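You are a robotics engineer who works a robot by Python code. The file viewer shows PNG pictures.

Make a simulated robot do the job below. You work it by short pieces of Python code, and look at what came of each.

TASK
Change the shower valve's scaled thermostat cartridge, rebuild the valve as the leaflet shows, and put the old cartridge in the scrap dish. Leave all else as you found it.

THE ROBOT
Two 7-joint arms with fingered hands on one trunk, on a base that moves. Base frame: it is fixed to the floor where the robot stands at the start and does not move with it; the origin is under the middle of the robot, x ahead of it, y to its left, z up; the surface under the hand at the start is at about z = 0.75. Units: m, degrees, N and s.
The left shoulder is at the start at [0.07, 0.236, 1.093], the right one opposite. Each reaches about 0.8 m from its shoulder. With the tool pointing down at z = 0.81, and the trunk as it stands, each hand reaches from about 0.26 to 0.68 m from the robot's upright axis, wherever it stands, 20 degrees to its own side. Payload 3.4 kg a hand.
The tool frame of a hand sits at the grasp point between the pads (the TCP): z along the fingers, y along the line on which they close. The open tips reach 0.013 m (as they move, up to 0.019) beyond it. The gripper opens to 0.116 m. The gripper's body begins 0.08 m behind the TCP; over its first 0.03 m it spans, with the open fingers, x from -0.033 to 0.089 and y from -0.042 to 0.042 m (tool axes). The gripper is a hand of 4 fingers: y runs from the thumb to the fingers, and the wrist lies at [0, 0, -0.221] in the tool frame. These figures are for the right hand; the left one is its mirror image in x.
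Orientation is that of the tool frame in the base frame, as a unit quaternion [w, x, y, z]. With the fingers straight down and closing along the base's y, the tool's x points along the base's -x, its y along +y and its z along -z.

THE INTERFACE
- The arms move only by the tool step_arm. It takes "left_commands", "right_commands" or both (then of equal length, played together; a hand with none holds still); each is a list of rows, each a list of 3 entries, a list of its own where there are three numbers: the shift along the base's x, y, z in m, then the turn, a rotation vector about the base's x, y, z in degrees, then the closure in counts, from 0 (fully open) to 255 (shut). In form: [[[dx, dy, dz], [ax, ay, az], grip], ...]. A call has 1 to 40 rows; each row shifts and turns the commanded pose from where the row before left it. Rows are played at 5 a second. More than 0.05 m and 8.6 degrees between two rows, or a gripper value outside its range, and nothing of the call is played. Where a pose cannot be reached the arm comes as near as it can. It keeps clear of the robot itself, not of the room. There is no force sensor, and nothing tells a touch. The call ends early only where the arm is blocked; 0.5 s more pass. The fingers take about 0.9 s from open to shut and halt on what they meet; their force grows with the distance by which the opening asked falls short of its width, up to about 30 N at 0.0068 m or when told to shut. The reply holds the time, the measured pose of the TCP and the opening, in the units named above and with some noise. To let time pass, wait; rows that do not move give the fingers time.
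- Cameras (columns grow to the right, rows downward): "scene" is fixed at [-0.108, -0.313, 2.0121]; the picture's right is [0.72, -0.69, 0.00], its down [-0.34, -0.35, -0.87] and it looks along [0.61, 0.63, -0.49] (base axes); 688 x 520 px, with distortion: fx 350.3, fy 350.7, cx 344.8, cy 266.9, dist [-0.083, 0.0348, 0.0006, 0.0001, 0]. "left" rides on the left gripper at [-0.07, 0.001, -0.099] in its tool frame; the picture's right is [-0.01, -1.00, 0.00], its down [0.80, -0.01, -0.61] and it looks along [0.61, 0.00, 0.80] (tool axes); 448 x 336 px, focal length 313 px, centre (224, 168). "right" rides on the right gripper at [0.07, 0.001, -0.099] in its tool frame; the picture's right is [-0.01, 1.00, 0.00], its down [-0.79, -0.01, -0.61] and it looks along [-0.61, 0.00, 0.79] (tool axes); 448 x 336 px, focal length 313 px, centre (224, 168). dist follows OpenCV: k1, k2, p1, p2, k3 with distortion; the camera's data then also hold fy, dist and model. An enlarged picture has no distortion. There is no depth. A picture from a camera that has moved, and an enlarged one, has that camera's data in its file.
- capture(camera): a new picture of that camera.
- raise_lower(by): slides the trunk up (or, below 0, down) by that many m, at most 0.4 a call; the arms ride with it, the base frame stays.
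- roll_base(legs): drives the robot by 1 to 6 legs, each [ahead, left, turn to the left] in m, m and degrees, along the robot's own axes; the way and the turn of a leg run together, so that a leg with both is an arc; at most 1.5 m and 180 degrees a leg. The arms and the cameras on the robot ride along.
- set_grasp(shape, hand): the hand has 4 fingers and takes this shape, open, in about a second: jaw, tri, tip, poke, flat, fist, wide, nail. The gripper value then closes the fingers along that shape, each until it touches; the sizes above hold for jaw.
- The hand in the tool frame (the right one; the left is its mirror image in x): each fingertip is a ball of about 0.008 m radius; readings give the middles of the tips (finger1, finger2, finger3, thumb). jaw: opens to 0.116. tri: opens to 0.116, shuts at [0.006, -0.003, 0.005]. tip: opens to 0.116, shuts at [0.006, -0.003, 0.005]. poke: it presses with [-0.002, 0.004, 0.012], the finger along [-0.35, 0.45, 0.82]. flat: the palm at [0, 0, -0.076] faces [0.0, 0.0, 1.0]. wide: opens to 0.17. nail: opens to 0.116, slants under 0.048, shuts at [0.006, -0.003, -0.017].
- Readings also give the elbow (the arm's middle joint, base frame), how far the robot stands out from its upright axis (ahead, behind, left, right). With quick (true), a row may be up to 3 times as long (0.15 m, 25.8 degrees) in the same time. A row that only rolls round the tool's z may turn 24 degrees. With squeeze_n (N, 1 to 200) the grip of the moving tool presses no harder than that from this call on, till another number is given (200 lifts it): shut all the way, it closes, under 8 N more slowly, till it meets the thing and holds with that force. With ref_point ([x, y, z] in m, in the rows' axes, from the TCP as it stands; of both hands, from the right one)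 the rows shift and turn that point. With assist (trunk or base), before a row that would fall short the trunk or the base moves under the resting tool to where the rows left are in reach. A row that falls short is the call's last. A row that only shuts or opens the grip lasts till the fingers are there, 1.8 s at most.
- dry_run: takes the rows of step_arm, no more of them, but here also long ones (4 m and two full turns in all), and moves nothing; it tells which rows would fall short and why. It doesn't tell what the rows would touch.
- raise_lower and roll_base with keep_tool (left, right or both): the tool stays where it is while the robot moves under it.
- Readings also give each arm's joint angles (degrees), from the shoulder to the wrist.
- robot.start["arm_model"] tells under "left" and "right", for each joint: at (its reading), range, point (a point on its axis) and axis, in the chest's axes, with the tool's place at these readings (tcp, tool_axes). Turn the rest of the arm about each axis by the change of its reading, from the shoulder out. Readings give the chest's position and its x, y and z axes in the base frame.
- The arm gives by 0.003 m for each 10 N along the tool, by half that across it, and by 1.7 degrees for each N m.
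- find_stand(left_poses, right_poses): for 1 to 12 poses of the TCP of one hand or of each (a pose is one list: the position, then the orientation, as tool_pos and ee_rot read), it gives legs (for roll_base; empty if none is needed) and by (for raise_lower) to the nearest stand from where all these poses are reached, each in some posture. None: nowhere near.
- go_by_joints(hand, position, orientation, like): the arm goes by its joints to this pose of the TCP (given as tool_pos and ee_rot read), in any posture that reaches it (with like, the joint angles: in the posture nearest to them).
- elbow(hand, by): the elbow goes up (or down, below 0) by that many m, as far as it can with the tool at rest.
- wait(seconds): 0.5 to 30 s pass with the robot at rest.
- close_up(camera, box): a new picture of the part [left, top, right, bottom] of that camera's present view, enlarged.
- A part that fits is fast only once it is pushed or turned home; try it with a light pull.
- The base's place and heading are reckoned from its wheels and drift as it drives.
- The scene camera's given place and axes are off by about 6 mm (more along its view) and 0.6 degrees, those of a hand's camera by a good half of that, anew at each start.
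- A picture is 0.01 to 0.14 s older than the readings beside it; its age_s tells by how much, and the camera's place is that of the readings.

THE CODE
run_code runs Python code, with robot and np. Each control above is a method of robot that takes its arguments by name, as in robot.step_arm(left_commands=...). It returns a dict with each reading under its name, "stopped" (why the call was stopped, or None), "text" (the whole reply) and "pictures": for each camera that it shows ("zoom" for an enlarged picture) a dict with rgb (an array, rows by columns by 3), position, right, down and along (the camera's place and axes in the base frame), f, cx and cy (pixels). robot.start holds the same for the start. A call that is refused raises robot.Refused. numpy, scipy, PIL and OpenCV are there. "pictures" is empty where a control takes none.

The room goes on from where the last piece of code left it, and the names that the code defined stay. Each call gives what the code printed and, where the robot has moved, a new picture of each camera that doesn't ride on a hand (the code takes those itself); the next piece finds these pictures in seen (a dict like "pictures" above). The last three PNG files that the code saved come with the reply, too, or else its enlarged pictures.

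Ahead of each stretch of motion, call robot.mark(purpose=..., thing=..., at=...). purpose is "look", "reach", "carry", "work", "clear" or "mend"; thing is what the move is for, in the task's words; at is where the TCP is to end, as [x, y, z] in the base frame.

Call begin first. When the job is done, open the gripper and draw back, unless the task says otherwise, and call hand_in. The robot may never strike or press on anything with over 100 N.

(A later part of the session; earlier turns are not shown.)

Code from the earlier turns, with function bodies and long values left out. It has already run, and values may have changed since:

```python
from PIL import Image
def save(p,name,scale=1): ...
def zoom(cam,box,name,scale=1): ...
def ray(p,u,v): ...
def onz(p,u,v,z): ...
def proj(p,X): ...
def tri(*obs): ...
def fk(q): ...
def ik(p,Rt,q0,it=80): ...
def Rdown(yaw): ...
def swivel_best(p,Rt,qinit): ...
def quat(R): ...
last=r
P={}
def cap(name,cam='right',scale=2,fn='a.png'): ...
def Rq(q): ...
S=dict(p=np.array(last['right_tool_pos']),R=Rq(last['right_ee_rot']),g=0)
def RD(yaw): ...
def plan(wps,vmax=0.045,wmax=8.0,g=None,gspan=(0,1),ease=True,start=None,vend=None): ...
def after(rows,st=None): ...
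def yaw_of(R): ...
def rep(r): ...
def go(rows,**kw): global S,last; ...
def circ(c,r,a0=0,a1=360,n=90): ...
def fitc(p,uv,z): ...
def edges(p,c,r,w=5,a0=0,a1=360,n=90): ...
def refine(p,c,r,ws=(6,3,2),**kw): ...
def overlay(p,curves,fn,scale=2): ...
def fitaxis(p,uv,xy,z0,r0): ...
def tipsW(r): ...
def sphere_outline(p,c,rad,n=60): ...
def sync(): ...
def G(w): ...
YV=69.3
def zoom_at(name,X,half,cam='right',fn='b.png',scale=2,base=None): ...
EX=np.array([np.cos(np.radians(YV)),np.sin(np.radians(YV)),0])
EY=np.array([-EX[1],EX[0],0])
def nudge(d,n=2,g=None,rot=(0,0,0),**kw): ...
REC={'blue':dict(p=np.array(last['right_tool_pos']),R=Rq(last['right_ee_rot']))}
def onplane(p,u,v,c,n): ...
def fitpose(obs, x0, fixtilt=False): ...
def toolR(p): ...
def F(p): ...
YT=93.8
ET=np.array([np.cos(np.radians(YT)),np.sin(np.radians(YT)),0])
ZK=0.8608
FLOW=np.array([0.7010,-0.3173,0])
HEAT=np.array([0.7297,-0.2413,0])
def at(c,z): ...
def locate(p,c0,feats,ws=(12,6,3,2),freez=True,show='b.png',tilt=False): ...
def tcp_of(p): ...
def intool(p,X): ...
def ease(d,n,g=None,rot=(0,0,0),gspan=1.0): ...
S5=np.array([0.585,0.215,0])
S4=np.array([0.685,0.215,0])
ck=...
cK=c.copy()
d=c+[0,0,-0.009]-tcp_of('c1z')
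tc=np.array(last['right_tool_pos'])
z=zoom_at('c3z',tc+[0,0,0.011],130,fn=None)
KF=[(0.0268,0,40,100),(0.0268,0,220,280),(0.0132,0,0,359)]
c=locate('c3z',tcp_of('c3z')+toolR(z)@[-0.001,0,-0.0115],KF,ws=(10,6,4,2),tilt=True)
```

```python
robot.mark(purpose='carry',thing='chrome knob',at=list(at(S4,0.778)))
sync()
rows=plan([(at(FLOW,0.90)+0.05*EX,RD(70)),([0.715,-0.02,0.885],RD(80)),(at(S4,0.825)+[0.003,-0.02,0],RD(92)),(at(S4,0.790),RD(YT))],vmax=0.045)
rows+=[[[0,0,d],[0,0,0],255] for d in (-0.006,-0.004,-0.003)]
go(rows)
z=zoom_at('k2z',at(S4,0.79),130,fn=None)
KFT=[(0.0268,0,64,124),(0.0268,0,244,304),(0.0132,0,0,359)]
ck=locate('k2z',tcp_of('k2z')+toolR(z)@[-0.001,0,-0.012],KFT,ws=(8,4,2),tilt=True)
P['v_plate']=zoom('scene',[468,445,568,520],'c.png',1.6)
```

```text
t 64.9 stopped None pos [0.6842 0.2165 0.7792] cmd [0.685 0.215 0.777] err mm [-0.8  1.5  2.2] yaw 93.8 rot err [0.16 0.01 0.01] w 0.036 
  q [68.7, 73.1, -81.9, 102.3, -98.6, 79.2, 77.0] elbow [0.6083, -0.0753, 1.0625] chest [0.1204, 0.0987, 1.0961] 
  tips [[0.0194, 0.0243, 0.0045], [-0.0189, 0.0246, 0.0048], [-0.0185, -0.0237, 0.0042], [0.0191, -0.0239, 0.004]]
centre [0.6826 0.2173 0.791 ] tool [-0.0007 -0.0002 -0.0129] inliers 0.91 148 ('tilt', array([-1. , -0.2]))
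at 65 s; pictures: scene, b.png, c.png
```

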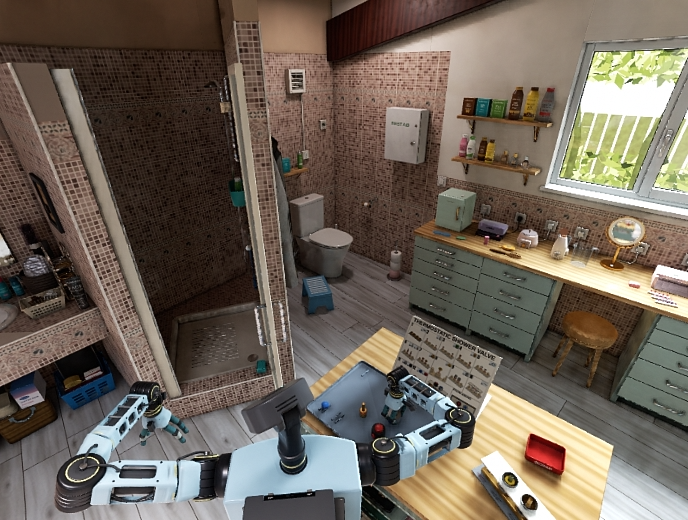

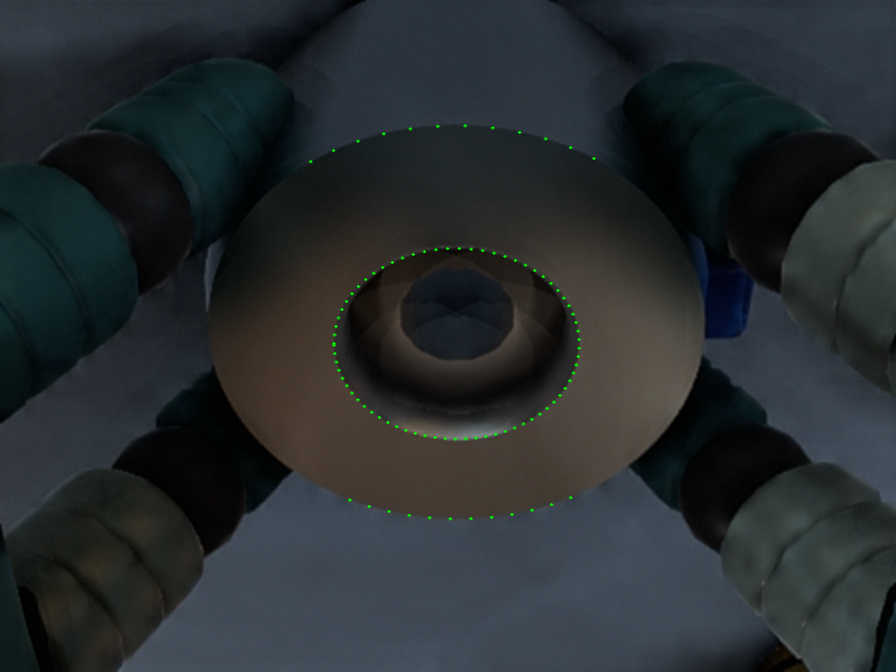

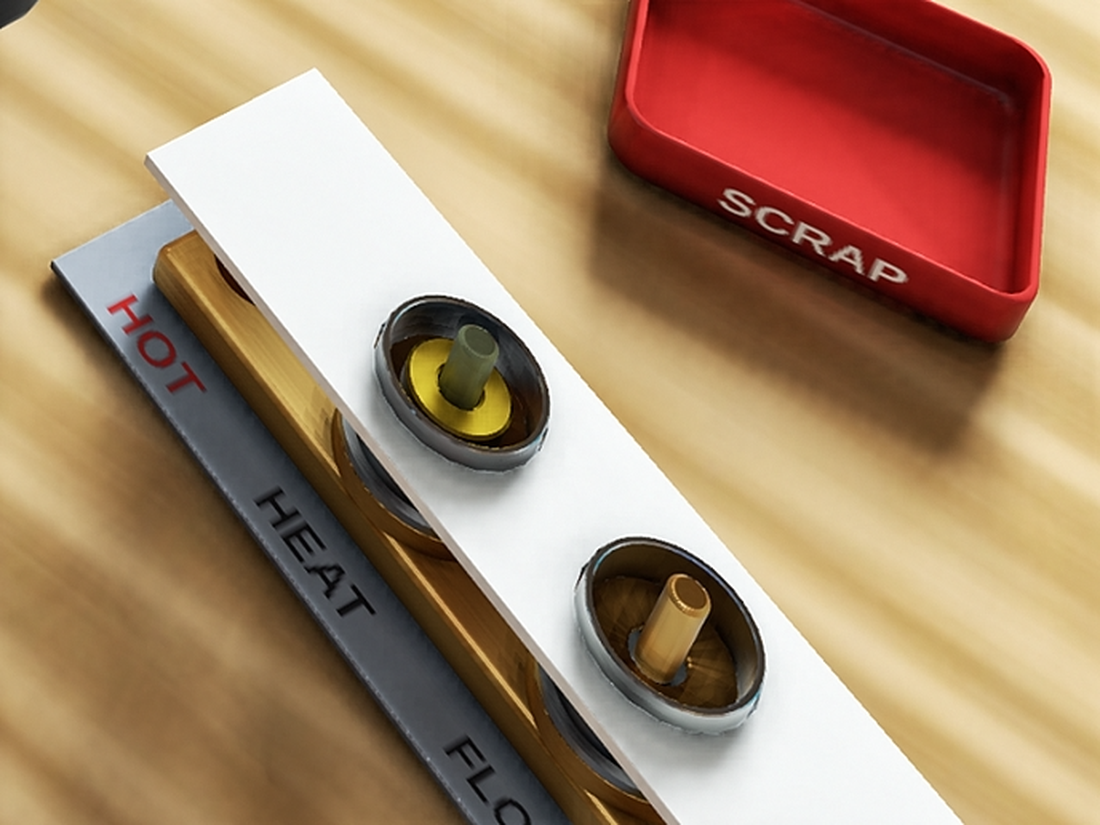

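```python
REC['chrome_rest']=ck.copy()
H1=cK+0.0812*EX; print(H1)
p=F('c1h')
for n,uv in dict(sleeve_out=[(151,330),(724,325),(440,115),(440,538)],sleeve_in=[(172,330),(700,325),(440,138)],plate_hole=[(143,290),(731,280),(440,47)],ring_out=[(270,270),(606,268),(440,152)],ring_in=[(355,282),(521,280),(440,221)],stem_flat=[(384,495),(493,495),(438,460),(438,530)],stem_out=[(363,485),(513,480),(438,433)]).items():
    print(n,*fitaxis(p,np.array(uv)/2,H1,0.83,0.02))
for zz in (0.820,0.823,0.826):
    q=[onz(F('c1'),u/2,v/2,zz)-cK for u,v in [(364,547),(533,547),(288,0),(600,0)]]; print(zz,[(round(a@EX,4),round(a@EY,4)) for a in q])
    q=[onz(F('v1'),u/2,v/2,zz)-at(FLOW,0) for u,v in [(388,447),(523,447),(353,0),(572,0)]]; print('  ',[(round(a@EX,4),round(a@EY,4)) for a in q])
```

```text
[ 0.7292 -0.2404  0.8612]
sleeve_out [0.8318 0.0252] [ 0.18 -0.22  0.02  0.02]
sleeve_in [0.8323 0.0232] [ 0.32 -0.33  0.01]
plate_hole [0.8243 0.0267] [ 0.28 -0.29  0.01]
ring_out [0.8242 0.0153] [ 0.14 -0.14  0.  ]
ring_in [0.8243 0.0075] [ 0.14 -0.15  0.  ]
stem_flat [0.8504 0.0043] [ 0.31  0.05 -0.18 -0.18]
stem_out [0.8284 0.0199] [ 2.93  2.2  -5.14]
0.82 [(np.float64(0.1878), np.float64(-0.0404)), (np.float64(0.1886), np.float64(0.0393)), (np.float64(-0.0424), np.float64(-0.0388)), (np.float64(-0.0418), np.float64(0.0387))]
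   [(np.float64(0.1853), np.float64(-0.0393)), (np.float64(0.185), np.float64(0.0399)), (np.float64(-0.0491), np.float64(-0.0386)), (np.float64(-0.0492), np.float64(0.04))]
0.823 [(np.float64(0.1834), np.float64(-0.0397)), (np.float64(0.1842), np.float64(0.0387)), (np.float64(-0.0429), np.float64(-0.0381)), (np.float64(-0.0423), np.float64(0.0381))]
   [(np.float64(0.182), np.float64(-0.0389)), (np.float64(0.1818), np.float64(0.0394)), (np.float64(-0.0496), np.float64(-0.0382)), (np.float64(-0.0497), np.float64(0.0395))]
0.826 [(np.float64(0.179), np.float64(-0.039)), (np.float64(0.1797), np.float64(0.038)), (np.float64(-0.0433), np.float64(-0.0374)), (np.float64(-0.0427), np.float64(0.0374))]
   [(np.float64(0.1788), np.float64(-0.0385)), (np.float64(0.1785), np.float64(0.0389)), (np.float64(-0.0501), np.float64(-0.0378)), (np.float64(-0.0502), np.float64(0.039))]
at 65 s; pictures: none, as the robot has not moved
```

```python
MID=(FLOW+HEAT)/2
print('far rim',[onz(F('t1p'),u/2,v/2,0.77) for u,v in [(240,5),(500,243),(820,530)]],'floor edge',[onz(F('t1p'),u/2,v/2,0.757) for u,v in [(310,5),(560,230),(840,480)]])
robot.mark(purpose='clear',thing='chrome knob',at=list(at(S4,0.82)))
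go([[[0,0,0.001],[0,0,0],G(0.060)]])
robot.mark(purpose='reach',thing='cover plate',at=list(at(MID,0.8265)))
go(plan([(at(S4,0.825),RD(YT)),([0.715,0.0,0.89],RD(80)),(at(MID,0.89)+0.05*EX,RD(70)),(at(MID,0.868),RD(YV))],g=G(0.098),gspan=(0.3,0.8)))
p=cap('p1',fn='a.png')
zoom_at('p1f',at(FLOW,0.83),80,fn=None); zoom_at('p1h',at(HEAT,0.83),70,fn=None)
SLV=[(0.0252,0,0,359)]
cf=locate('p1f',at(FLOW,0.832),SLV+[(0.0043,0.0184,0,359)],ws=(8,4,2),show='b.png'); ch=locate('p1h',at(HEAT,0.832),SLV+[(0.0043,0.0184,0,359)],ws=(8,4,2),show='c.png')
print(np.linalg.norm(cf-ch),np.degrees(np.arctan2(*(ch-cf)[1::-1])))
```

```text
far rim [array([0.8465, 0.2967, 0.77  ]), array([0.8408, 0.3818, 0.77  ]), array([0.8303, 0.5149, 0.77  ])] floor edge [array([0.843 , 0.3093, 0.757 ]), array([0.8349, 0.3938, 0.757 ]), array([0.8231, 0.5119, 0.757 ])]
t 66.2 stopped None pos [0.6843 0.2169 0.778 ] cmd [0.685 0.215 0.778] err mm [-0.7  1.9  0. ] yaw 93.8 rot err [0.08 0.08 0.01] w 0.0609 
  q [68.6, 73.2, -81.9, 102.3, -98.6, 79.1, 77.0] elbow [0.6077, -0.0738, 1.0608] chest [0.1205, 0.0993, 1.0977] 
  tips [[0.0194, 0.0388, 0.0049], [-0.0193, 0.0375, 0.0046], [-0.0193, -0.0381, 0.0045], [0.0183, -0.0381, 0.0051]]
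t 70.6 stopped None pos [ 0.715  -0.2798  0.8669] cmd [ 0.7153 -0.2793  0.868 ] err mm [-0.3 -0.5 -1.1] yaw 69.2 rot err [ 0.25  0.04 -0.08] w 0.0998 
  q [81.1, 134.3, -90.3, 85.1, -83.0, 83.8, 22.7] elbow [0.4118, -0.2625, 1.116] chest [0.1198, 0.0974, 1.091] 
  tips [[0.0193, 0.0567, 0.0051], [-0.0194, 0.0573, 0.0053], [-0.0192, -0.0565, 0.0047], [0.0183, -0.0567, 0.0052]]
centre [ 0.7015 -0.3172  0.8291] tool [ 0.0403 -0.001   0.0357] inliers 0.79 154 
centre [ 0.7306 -0.2411  0.8301] tool [-0.0412 -0.0009  0.0349] inliers 0.7 169 
0.08146798920343012 69.10419863134427
at 71 s; pictures: scene, a.png, b.png, c.png
```

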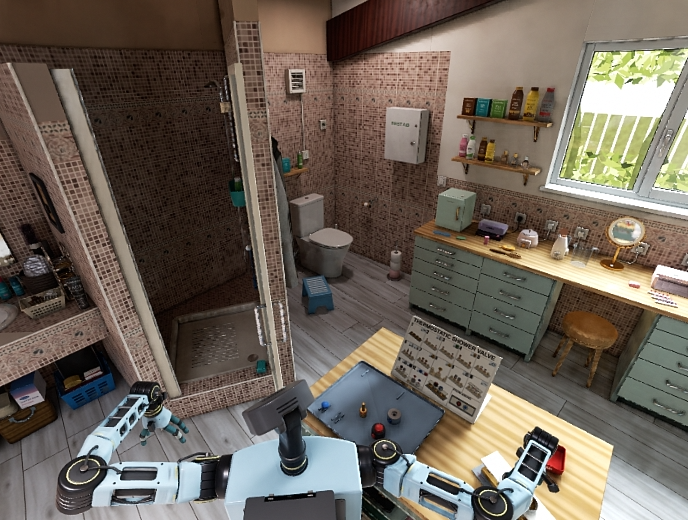

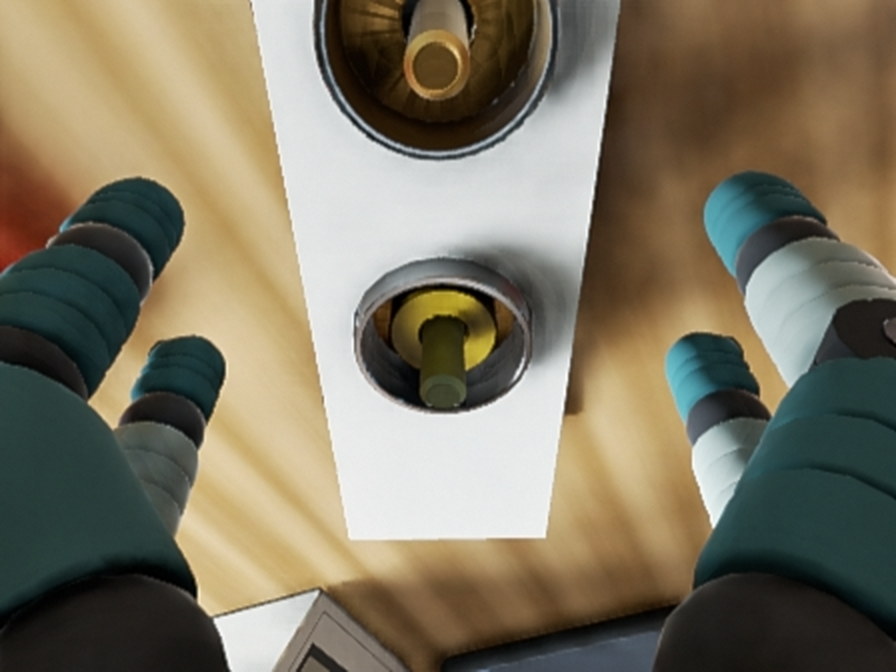

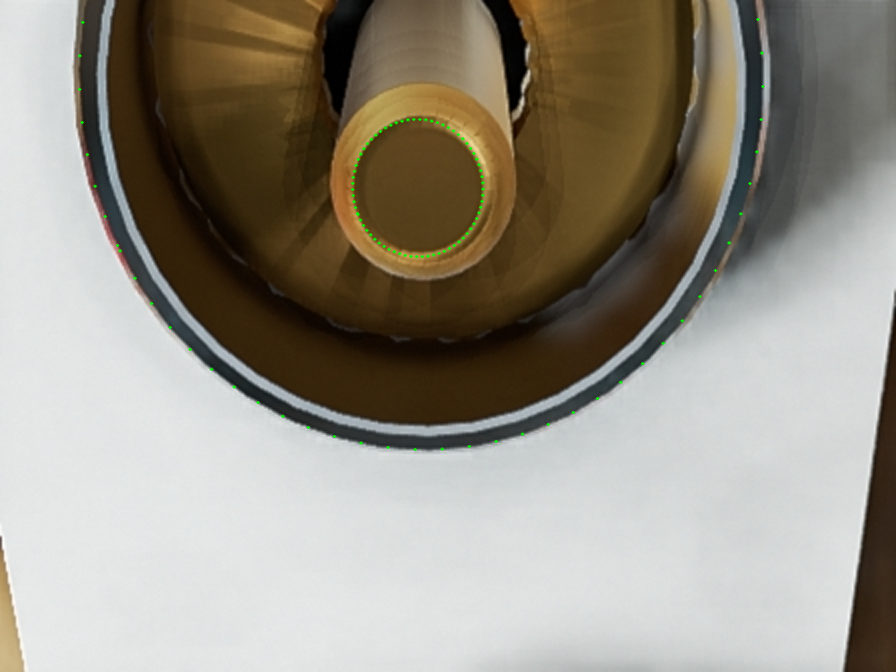

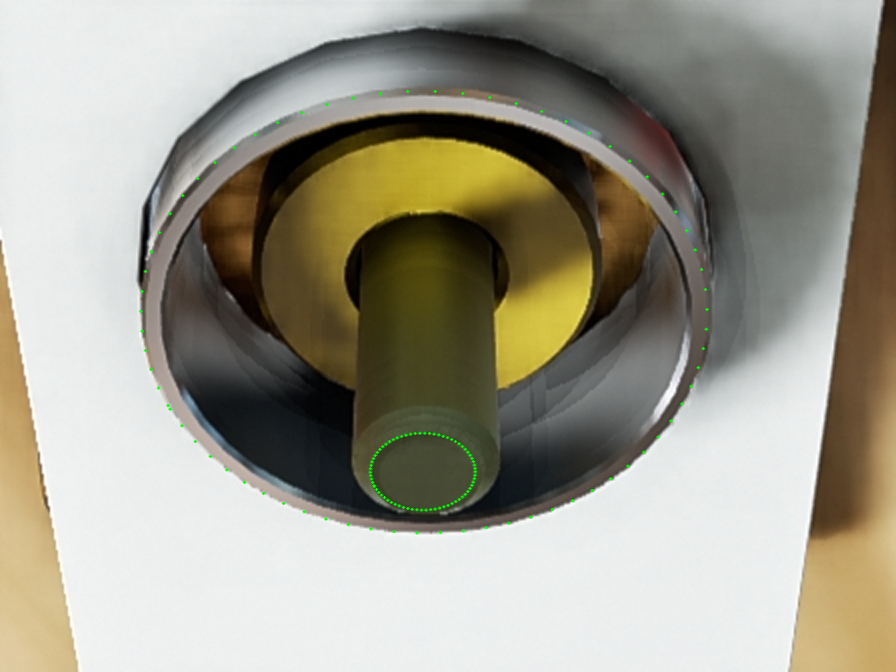

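```python
d=(cf+ch)/2+[0,0,-0.0075+0.002]-tcp_of('p1h'); print(d)
sync()
go(ease(d,7,g=G(0.092)))
z=zoom_at('p2h',at(HEAT,0.83),80,fn=None)
ch=locate('p2h',ch,SLV+[(0.0043,0.0184,0,359)],ws=(12,8,4,2),show='b.png')
cap('p2',fn='a.png')
```

```text
[ 0.001   0.0002 -0.0408]
t 72.5 stopped None pos [ 0.7163 -0.2784  0.826 ] cmd [ 0.716  -0.2796  0.8261] err mm [ 0.3  1.2 -0.1] yaw 69.2 rot err [ 0.25  0.04 -0.08] w 0.0909 
  q [83.8, 132.7, -97.8, 84.1, -84.3, 78.2, 22.7] elbow [0.4189, -0.2639, 1.1095] chest [0.1213, 0.0972, 1.0937] 
  tips [[0.0197, 0.0541, 0.0041], [-0.0195, 0.0545, 0.0049], [-0.0196, -0.0541, 0.0051], [0.0184, -0.0539, 0.0044]]
centre [ 0.7295 -0.2426  0.8324] tool [-0.0393  0.0009 -0.0071] inliers 0.59 184
at 73 s; pictures: scene, b.png, a.png
```

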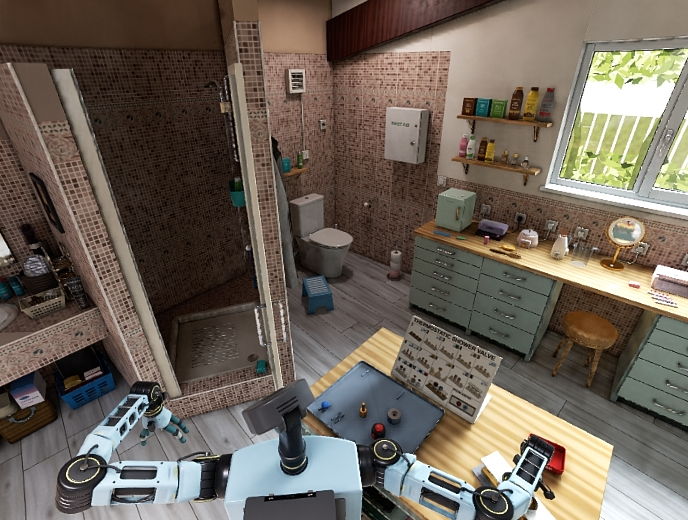

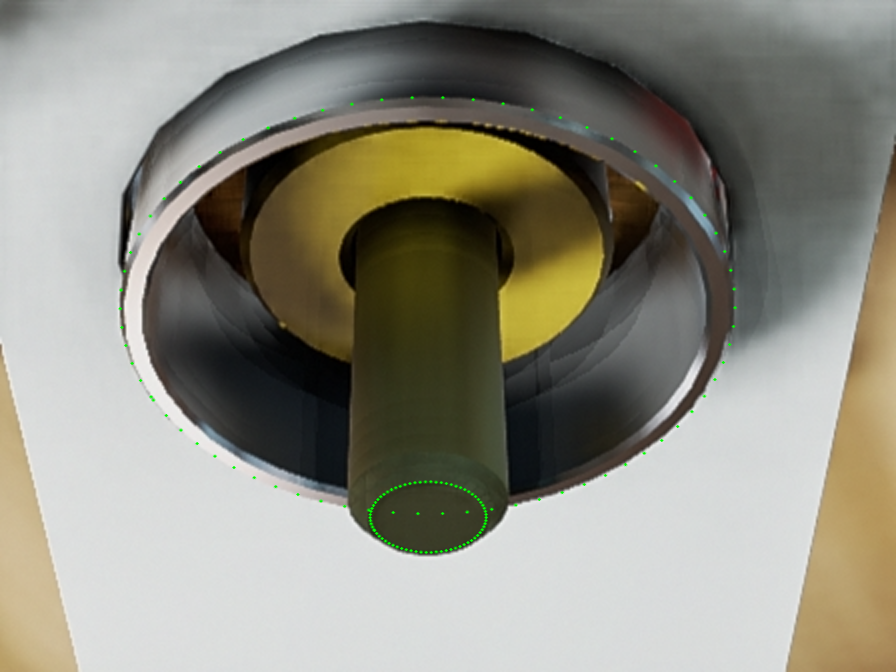

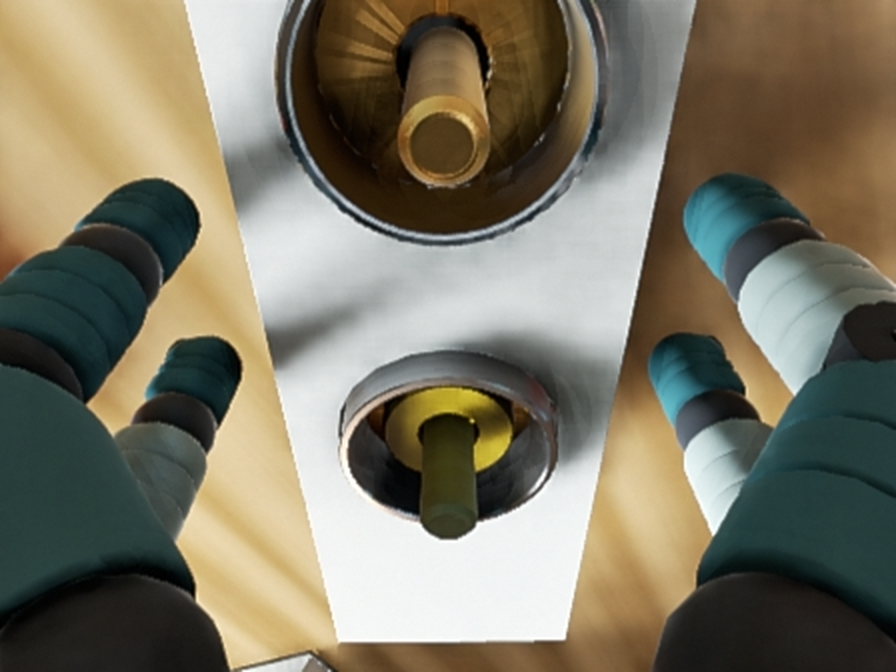

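```python
robot.mark(purpose='work',thing='cover plate',at=list(at(MID,0.872)))
sync()
go([[list(0.0008*EY),[0,0,0],S['g']],[[0,0,0],[0,0,0],255]],squeeze_n=18)
cap('p3',fn='a.png'); zoom_at('p3h',at(HEAT,0.83),80,fn=None); zoom_at('p3f',at(FLOW,0.83),110,fn=None)
REC['plate']=dict(tcp=tcp_of('p3'),read=np.array(last['right_tool_pos']),R=Rq(last['right_ee_rot']))
if last['right_gripper_width']>0.06 and last['right_gripper_width']<0.08:
    sync()
    go([[[0,0,d],[0,0,0],255] for d in (0.001,0.002,0.003,0.004,0.004)])
    cap('p4',fn='b.png')
```

```text
t 74.1 stopped None pos [ 0.7157 -0.2786  0.8267] cmd [ 0.7156 -0.2781  0.826 ] err mm [ 0.1 -0.5  0.7] yaw 69.2 rot err [ 0.16 -0.03 -0.08] w 0.0688 
  q [83.8, 133.0, -97.7, 84.4, -84.3, 78.2, 22.8] elbow [0.4174, -0.262, 1.1062] chest [0.1215, 0.0971, 1.0937] 
  tips [[0.0179, 0.0448, 0.0046], [-0.019, 0.0445, 0.0055], [-0.019, -0.0409, 0.0049], [0.0181, -0.0416, 0.0037]]
t 75.7 stopped None pos [ 0.7155 -0.2795  0.8399] cmd [ 0.7157 -0.2786  0.8407] err mm [-0.2 -0.9 -0.8] yaw 69.1 rot err [ 0.09  0.07 -0.24] w 0.0686 
  q [85.5, 133.5, -96.4, 84.6, -85.7, 80.7, 22.8] elbow [0.4136, -0.2605, 1.1097] chest [0.1206, 0.0961, 1.0989] 
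  tips [[0.0179, 0.0448, 0.0046], [-0.019, 0.0445, 0.0055], [-0.019, -0.0409, 0.0049], [0.0181, -0.0416, 0.0037]]
at 76 s; pictures: scene, a.png, b.png
```

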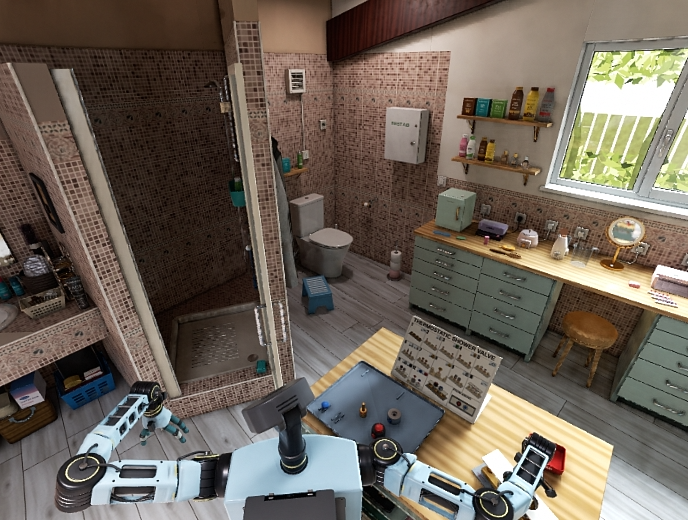

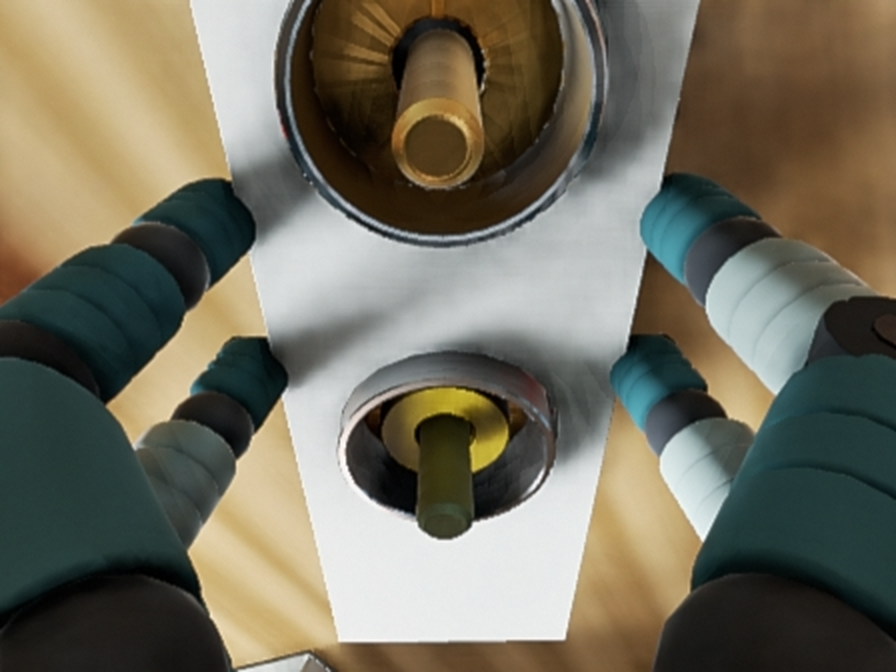

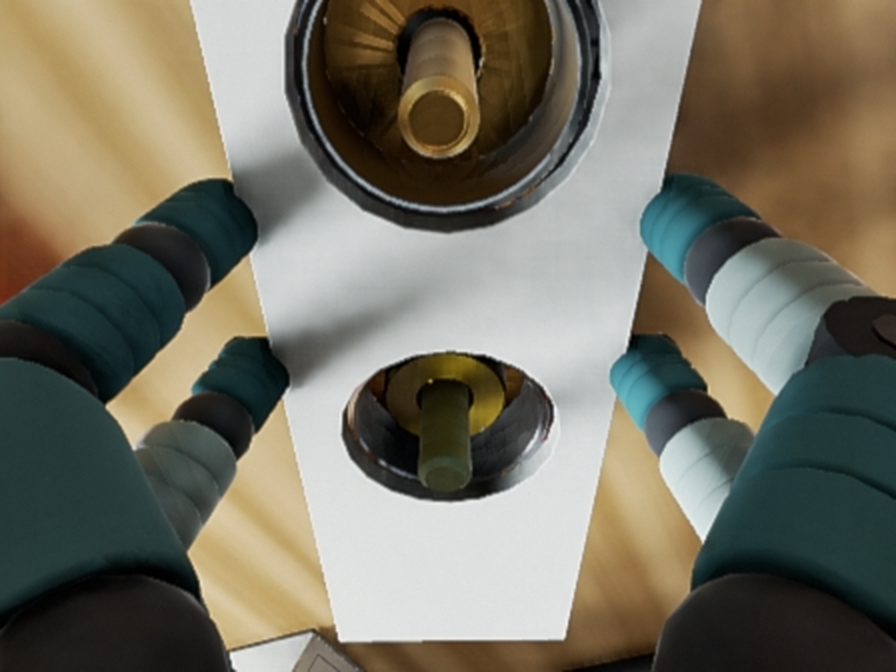

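```python
zoom_at('p4h',at(HEAT,0.835),80,fn=None); zoom_at('p4f',at(FLOW,0.835),110,fn=None)
PL=np.array([0.7795,0.347,0])
robot.mark(purpose='carry',thing='cover plate',at=list(at(PL,0.770)))
sync()
here=S['p'].copy()
rows=[[[0,0,d],[0,0,0],255] for d in (0.006,0.012,0.016)]
rows+=plan([(at(MID,0.888)+0.04*EX,RD(71)),([0.755,0.05,0.885],RD(85)),(at(PL,0.86)+[0,-0.03,0],RD(YT)),(at(PL,0.80),RD(YT))],vmax=0.04,start=after(rows))
d=robot.dry_run(right_commands=rows+[[[0,0,-0.032],[0,0,0],255]]); print(len(rows),d['text'])
if 'every row' in d['text']:
    go(rows)
    cap('p5',fn='a.png')
    zoom_at('p5s',at(PL,0.78)+[0.012,0.01,0],50,cam='scene',fn='c.png',scale=1.4)
    P['v_sleeve']=zoom('scene',[468,445,568,520],'b.png',1.6)
```

```text
22 every row is in reach
right fingertips at the last pose, as now bent (base frame): [[0.736, 0.326, 0.764], [0.734, 0.364, 0.764], [0.82, 0.369, 0.764], [0.822, 0.333, 0.765]]
t 80.6 stopped None pos [0.7772 0.3501 0.8003] cmd [0.7795 0.347  0.8   ] err mm [-2.3  3.1  0.3] yaw 93.9 rot err [0.07 0.25 0.09] w 0.068 
  q [77.8, 36.4, -80.1, 45.6, -98.5, 84.8, 56.2] elbow [0.6033, 0.1001, 1.0559] chest [0.1217, 0.0997, 1.1] 
  tips [[0.0179, 0.0448, 0.0046], [-0.019, 0.0445, 0.0055], [-0.019, -0.0409, 0.0049], [0.0181, -0.0416, 0.0037]]
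at 81 s; pictures: scene, a.png, c.png, b.png
```

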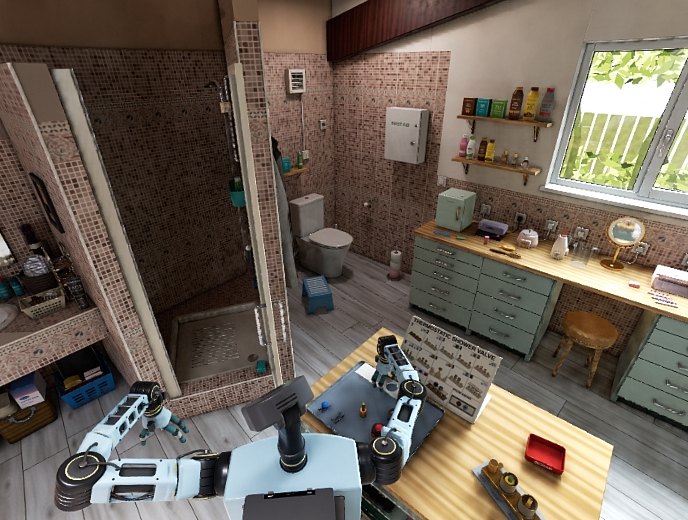

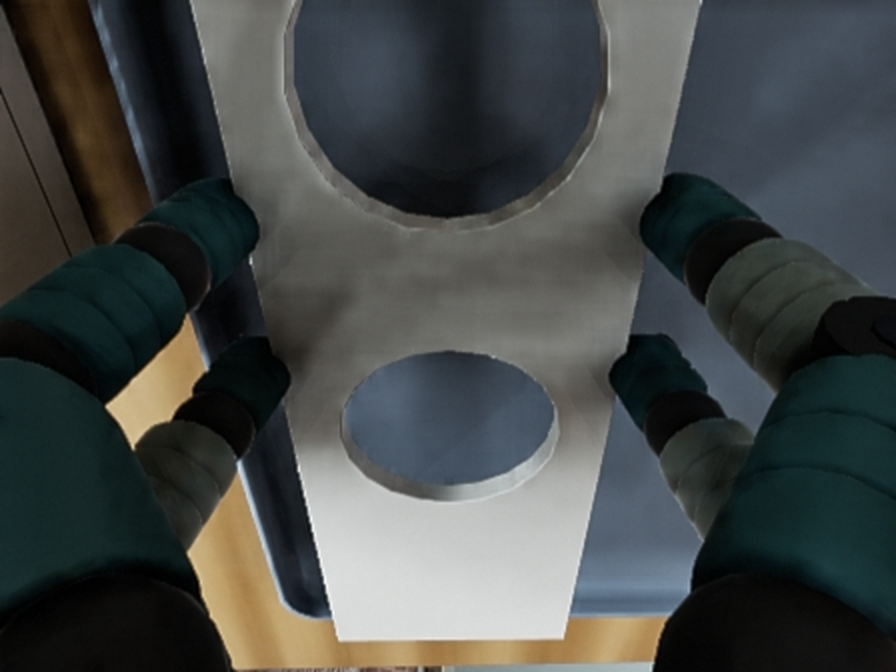

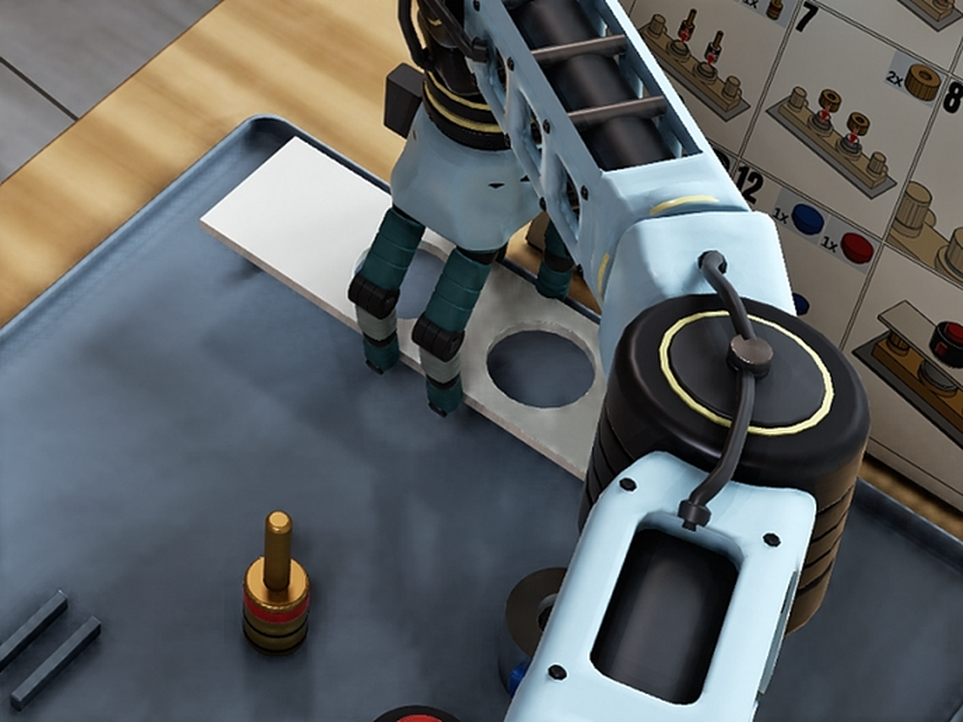

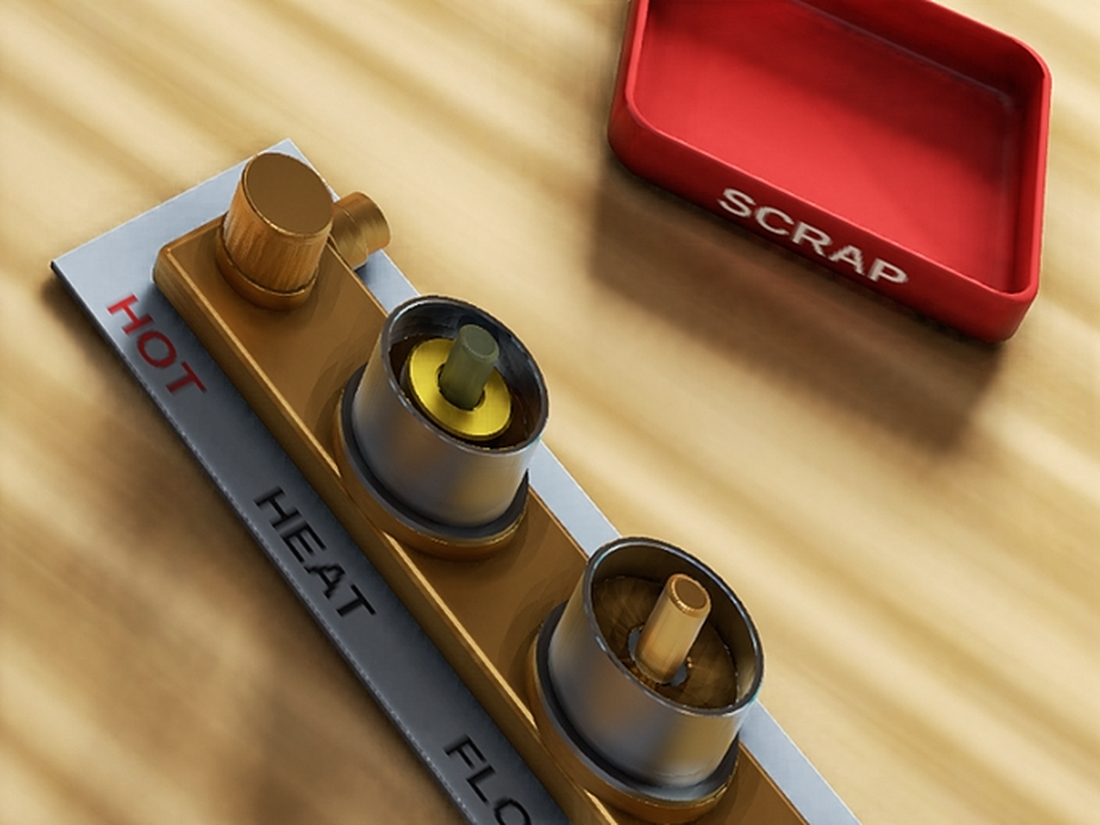

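```python
q=[intool('p5',onz(F('p5'),u/2,v/2,0.77)) for u,v in [(98,0),(150,190),(207,360),(283,600),(450,617)]]; print(q)
gap=-np.mean([a[1] for a in q[:3]]); print('rim top at tool -y',gap)
dy=max(0,0.064-gap)
print('shift',dy)
ETY=np.array([-ET[1],ET[0],0])
sync()
d=np.array([0,0,0.7705-tcp_of('p5')[2]])+min(dy,0.003)*ETY; print(d)
go(ease(d,7))
cap('p6',fn='a.png')
zoom_at('p6s',at(PL,0.77)+[0.012,0.05,0],30,cam='scene',fn='c.png',scale=1.4)
```

```text
[array([ 0.05  , -0.0654,  0.0293]), array([ 0.0112, -0.067 ,  0.0294]), array([-0.0393, -0.0662,  0.0295]), array([-0.1635, -0.0661,  0.0297]), array([-0.1775,  0.0004,  0.03  ])]
rim top at tool -y 0.0661966368875616
shift 0
[ 0.      0.     -0.0292]
t 83.1 stopped None pos [0.7778 0.3479 0.7711] cmd [0.7772 0.3501 0.7711] err mm [ 0.6 -2.2 -0. ] yaw 93.9 rot err [0.07 0.25 0.09] w 0.068 
  q [75.1, 34.7, -80.4, 42.1, -98.7, 81.4, 54.4] elbow [0.597, 0.1054, 1.0457] chest [0.1216, 0.0998, 1.0999] 
  tips [[0.0179, 0.0448, 0.0046], [-0.019, 0.0445, 0.0055], [-0.019, -0.0409, 0.0049], [0.0181, -0.0416, 0.0037]]
at 83 s; pictures: scene, a.png, c.png
```

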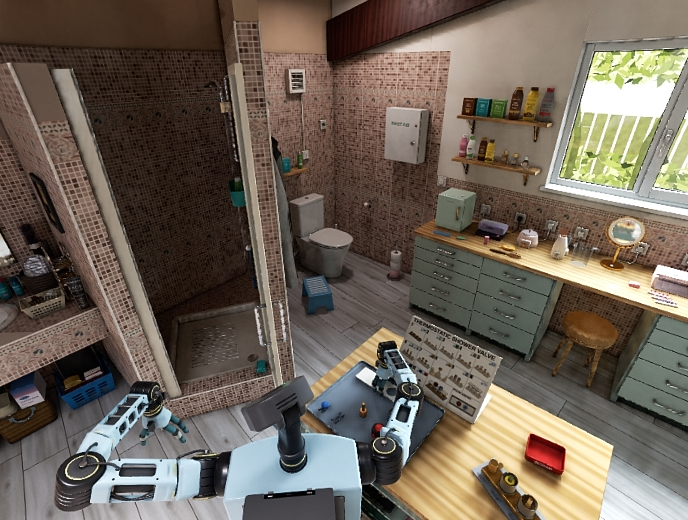

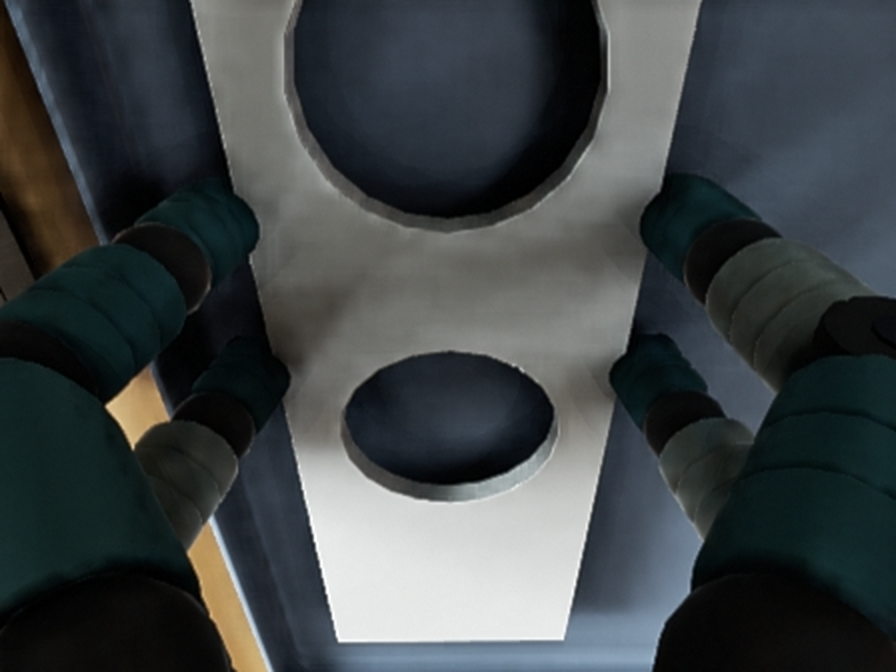

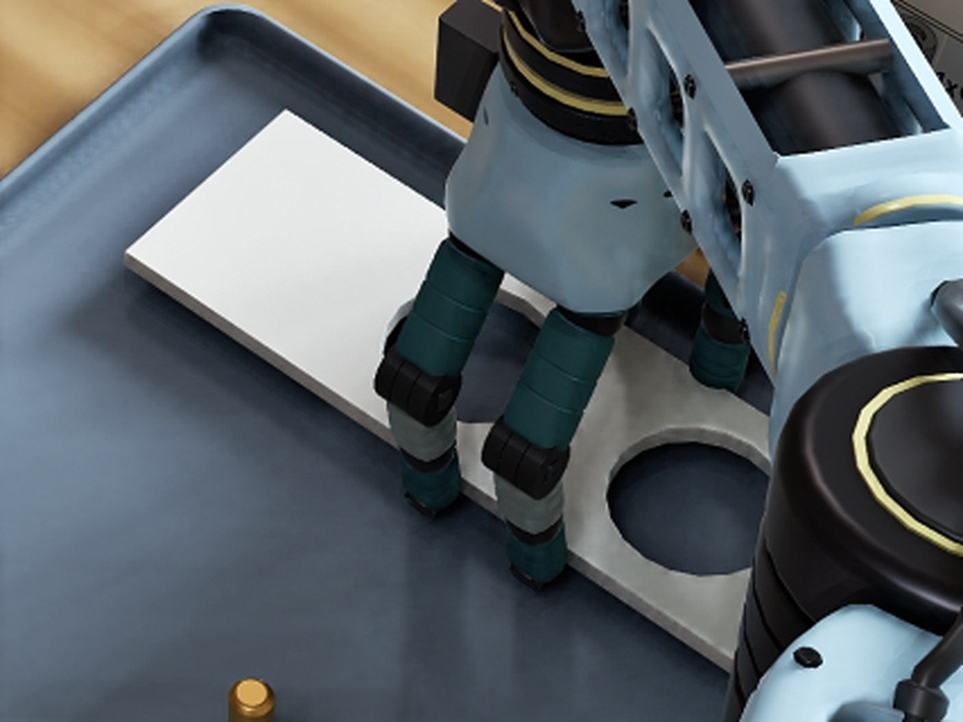

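```python
robot.mark(purpose='clear',thing='cover plate',at=list(at(PL,0.81)))
sync()
go([[[0,0,-0.0012],[0,0,0],255],[[0,0,0],[0,0,0],G(0.086)]])
cap('p7',fn='c.png'); REC['plate_rest']=dict(tcp=tcp_of('p7'),read=np.array(last['right_tool_pos']))
robot.mark(purpose='reach',thing='sleeve on HEAT',at=list(at(HEAT,0.825)))
go(plan([(at(S['p'],0.81),RD(YT)),([0.755,0.10,0.885],RD(84)),(at(HEAT,0.89)+0.05*EX,RD(70)),(at(HEAT,0.868),RD(YV))],g=G(0.062),gspan=(0.3,0.8)))
cap('s2',fn='a.png')
zoom_at('s2h',at(HEAT,0.83),90,fn=None)
ch=locate('s2h',at(HEAT,0.832),SLV,ws=(12,8,4,2),show='b.png')
cs=locate('s2h',ch+[0,0,0.0184],[(0.0043,0,0,359),(0.0058,-0.0015,-20,160)],ws=(8,4,2),show=None,freez=False)
```

```text
t 84.1 stopped None pos [0.7793 0.3486 0.7694] cmd [0.7778 0.3479 0.7699] err mm [ 1.5  0.7 -0.5] yaw 93.9 rot err [0.07 0.25 0.09] w 0.0865 
  q [74.9, 34.6, -80.4, 41.8, -98.7, 81.2, 54.3] elbow [0.5989, 0.1073, 1.041] chest [0.1215, 0.0997, 1.0999] 
  tips [[0.0184, 0.0525, 0.0054], [-0.0198, 0.0536, 0.0053], [-0.0187, -0.0512, 0.0046], [0.0178, -0.0518, 0.0035]]
t 88.1 stopped None pos [ 0.7298 -0.2441  0.8671] cmd [ 0.7297 -0.2413  0.868 ] err mm [ 0.1 -2.8 -0.9] yaw 69.5 rot err [0.03 0.16 0.18] w 0.0614 
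  q [80.1, 131.1, -89.4, 88.0, -83.3, 83.5, 28.5] elbow [0.4262, -0.2583, 1.1229] chest [0.1212, 0.0973, 1.0924] 
  tips [[0.0185, 0.0391, 0.0053], [-0.0186, 0.0398, 0.0043], [-0.0191, -0.0372, 0.0042], [0.0183, -0.0381, 0.0051]]
centre [ 0.7296 -0.2394  0.8239] tool [-0.0047  0.0001  0.0412] inliers 0.72 69 
centre [ 0.7299 -0.2384  0.8423] tool [-0.0057  0.0002  0.0228] inliers 0.6 100
at 88 s; pictures: scene, c.png, a.png, b.png
```

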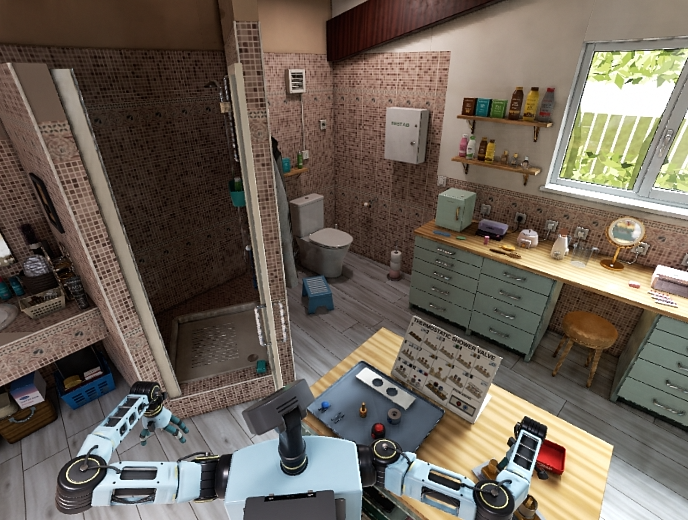

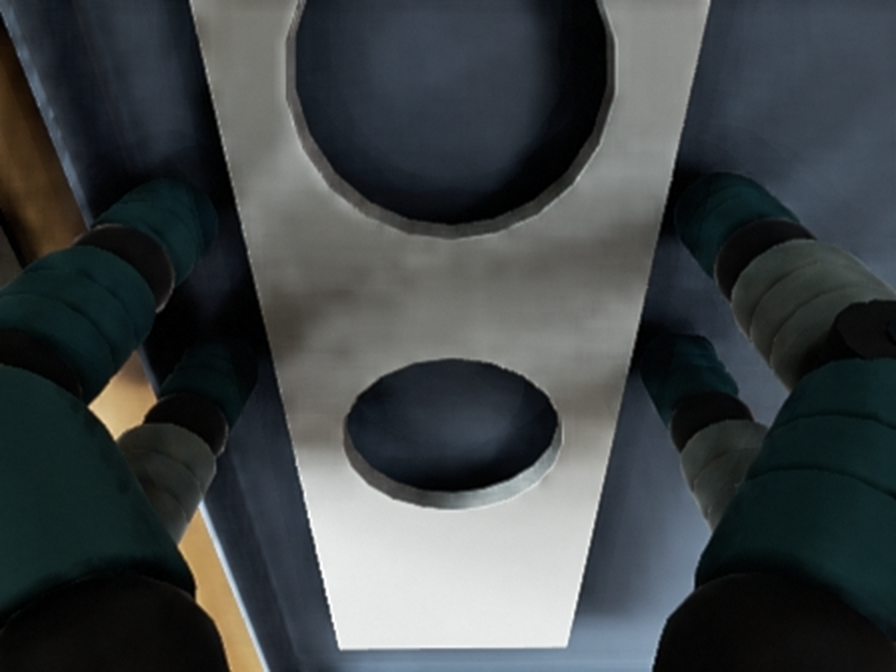

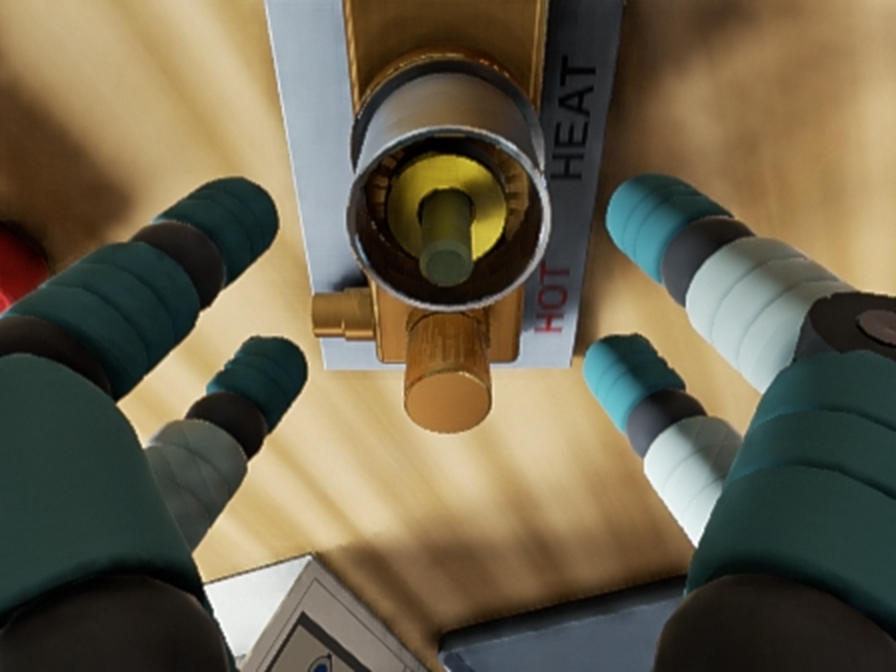

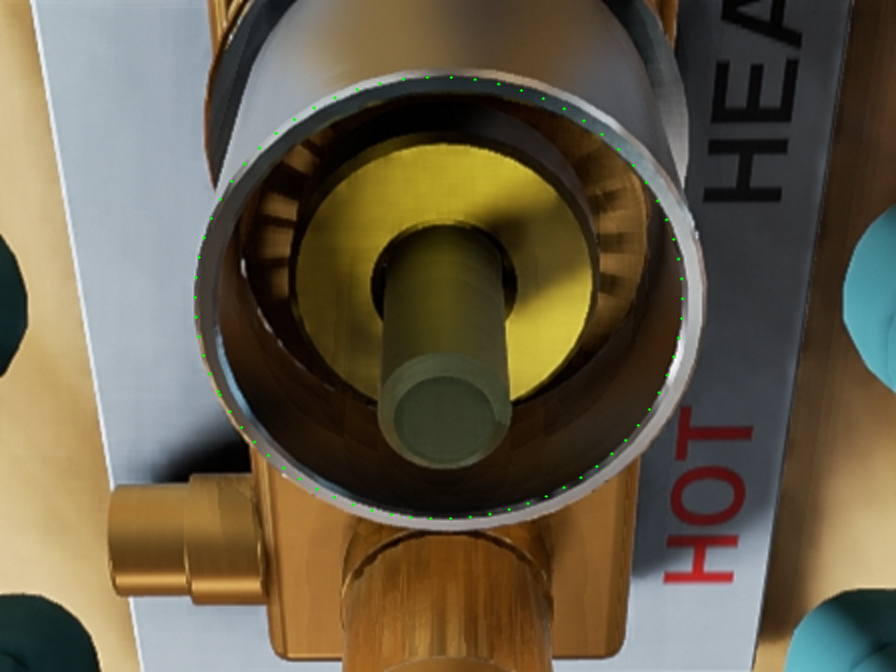

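```python
def from_pts(name,uv,r,z0=0.82,sc=2):
    p=F(name); uv=np.array(uv,float)/sc
    c1,r1,_=fitc(p,uv,z0); h=(p['position'][2]-z0)*r/r1
    c,_,sd=fitc(p,uv,p['position'][2]-h); return c
ch=from_pts('s2h',[(194,295),(707,290),(448,68),(450,530)],0.0252); print(ch,intool('s2h',ch))
ch=locate('s2h',ch,SLV,ws=(1.5,1.5),show='c.png')
p=F('s2h')
cs=from_pts('s2h',[(394,418),(497,418),(445,376),(445,461)],0.0043); print(cs)
cr_=from_pts('s2h',[(297,275),(592,275),(444,142),(340,378),(550,378)],0.0153); print('ring',cr_,intool('s2h',cr_))
assert abs(ch[2]-0.831)<0.004
d=ch+[0,0,-0.008]-tcp_of('s2h')-0.0008*EX; print(d)
sync()
go(ease(d,7)+[[[0,0,0],[0,0,0],255]],squeeze_n=12)
cap('s3',fn='a.png'); zoom_at('s3h',at(HEAT,0.83),110,fn='b.png')
```

```text
[ 0.7273 -0.2421  0.831 ] [-0.0013  0.0013  0.0342]
centre [ 0.7273 -0.2421  0.8311] tool [-0.0013  0.0013  0.034 ] inliers 0.92 97 
[ 0.7267 -0.2454  0.8551]
ring [ 0.7279 -0.2423  0.8236] [-0.0013  0.0007  0.0416]
[-0.0012  0.0009 -0.042 ]
t 92.7 stopped None pos [ 0.7302 -0.2412  0.8267] cmd [ 0.7286 -0.2432  0.8251] err mm [1.6 2.  1.6] yaw 69.5 rot err [0.09 0.07 0.18] w 0.0279 
  q [82.1, 129.8, -96.4, 87.8, -84.4, 77.8, 29.0] elbow [0.4303, -0.2576, 1.1098] chest [0.1214, 0.0972, 1.0911] 
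  tips [[0.019, 0.021, 0.0039], [-0.0186, 0.0187, 0.0029], [-0.0195, -0.0192, 0.005], [0.0194, -0.0195, 0.0043]]
at 93 s; pictures: scene, c.png, a.png, b.png
```

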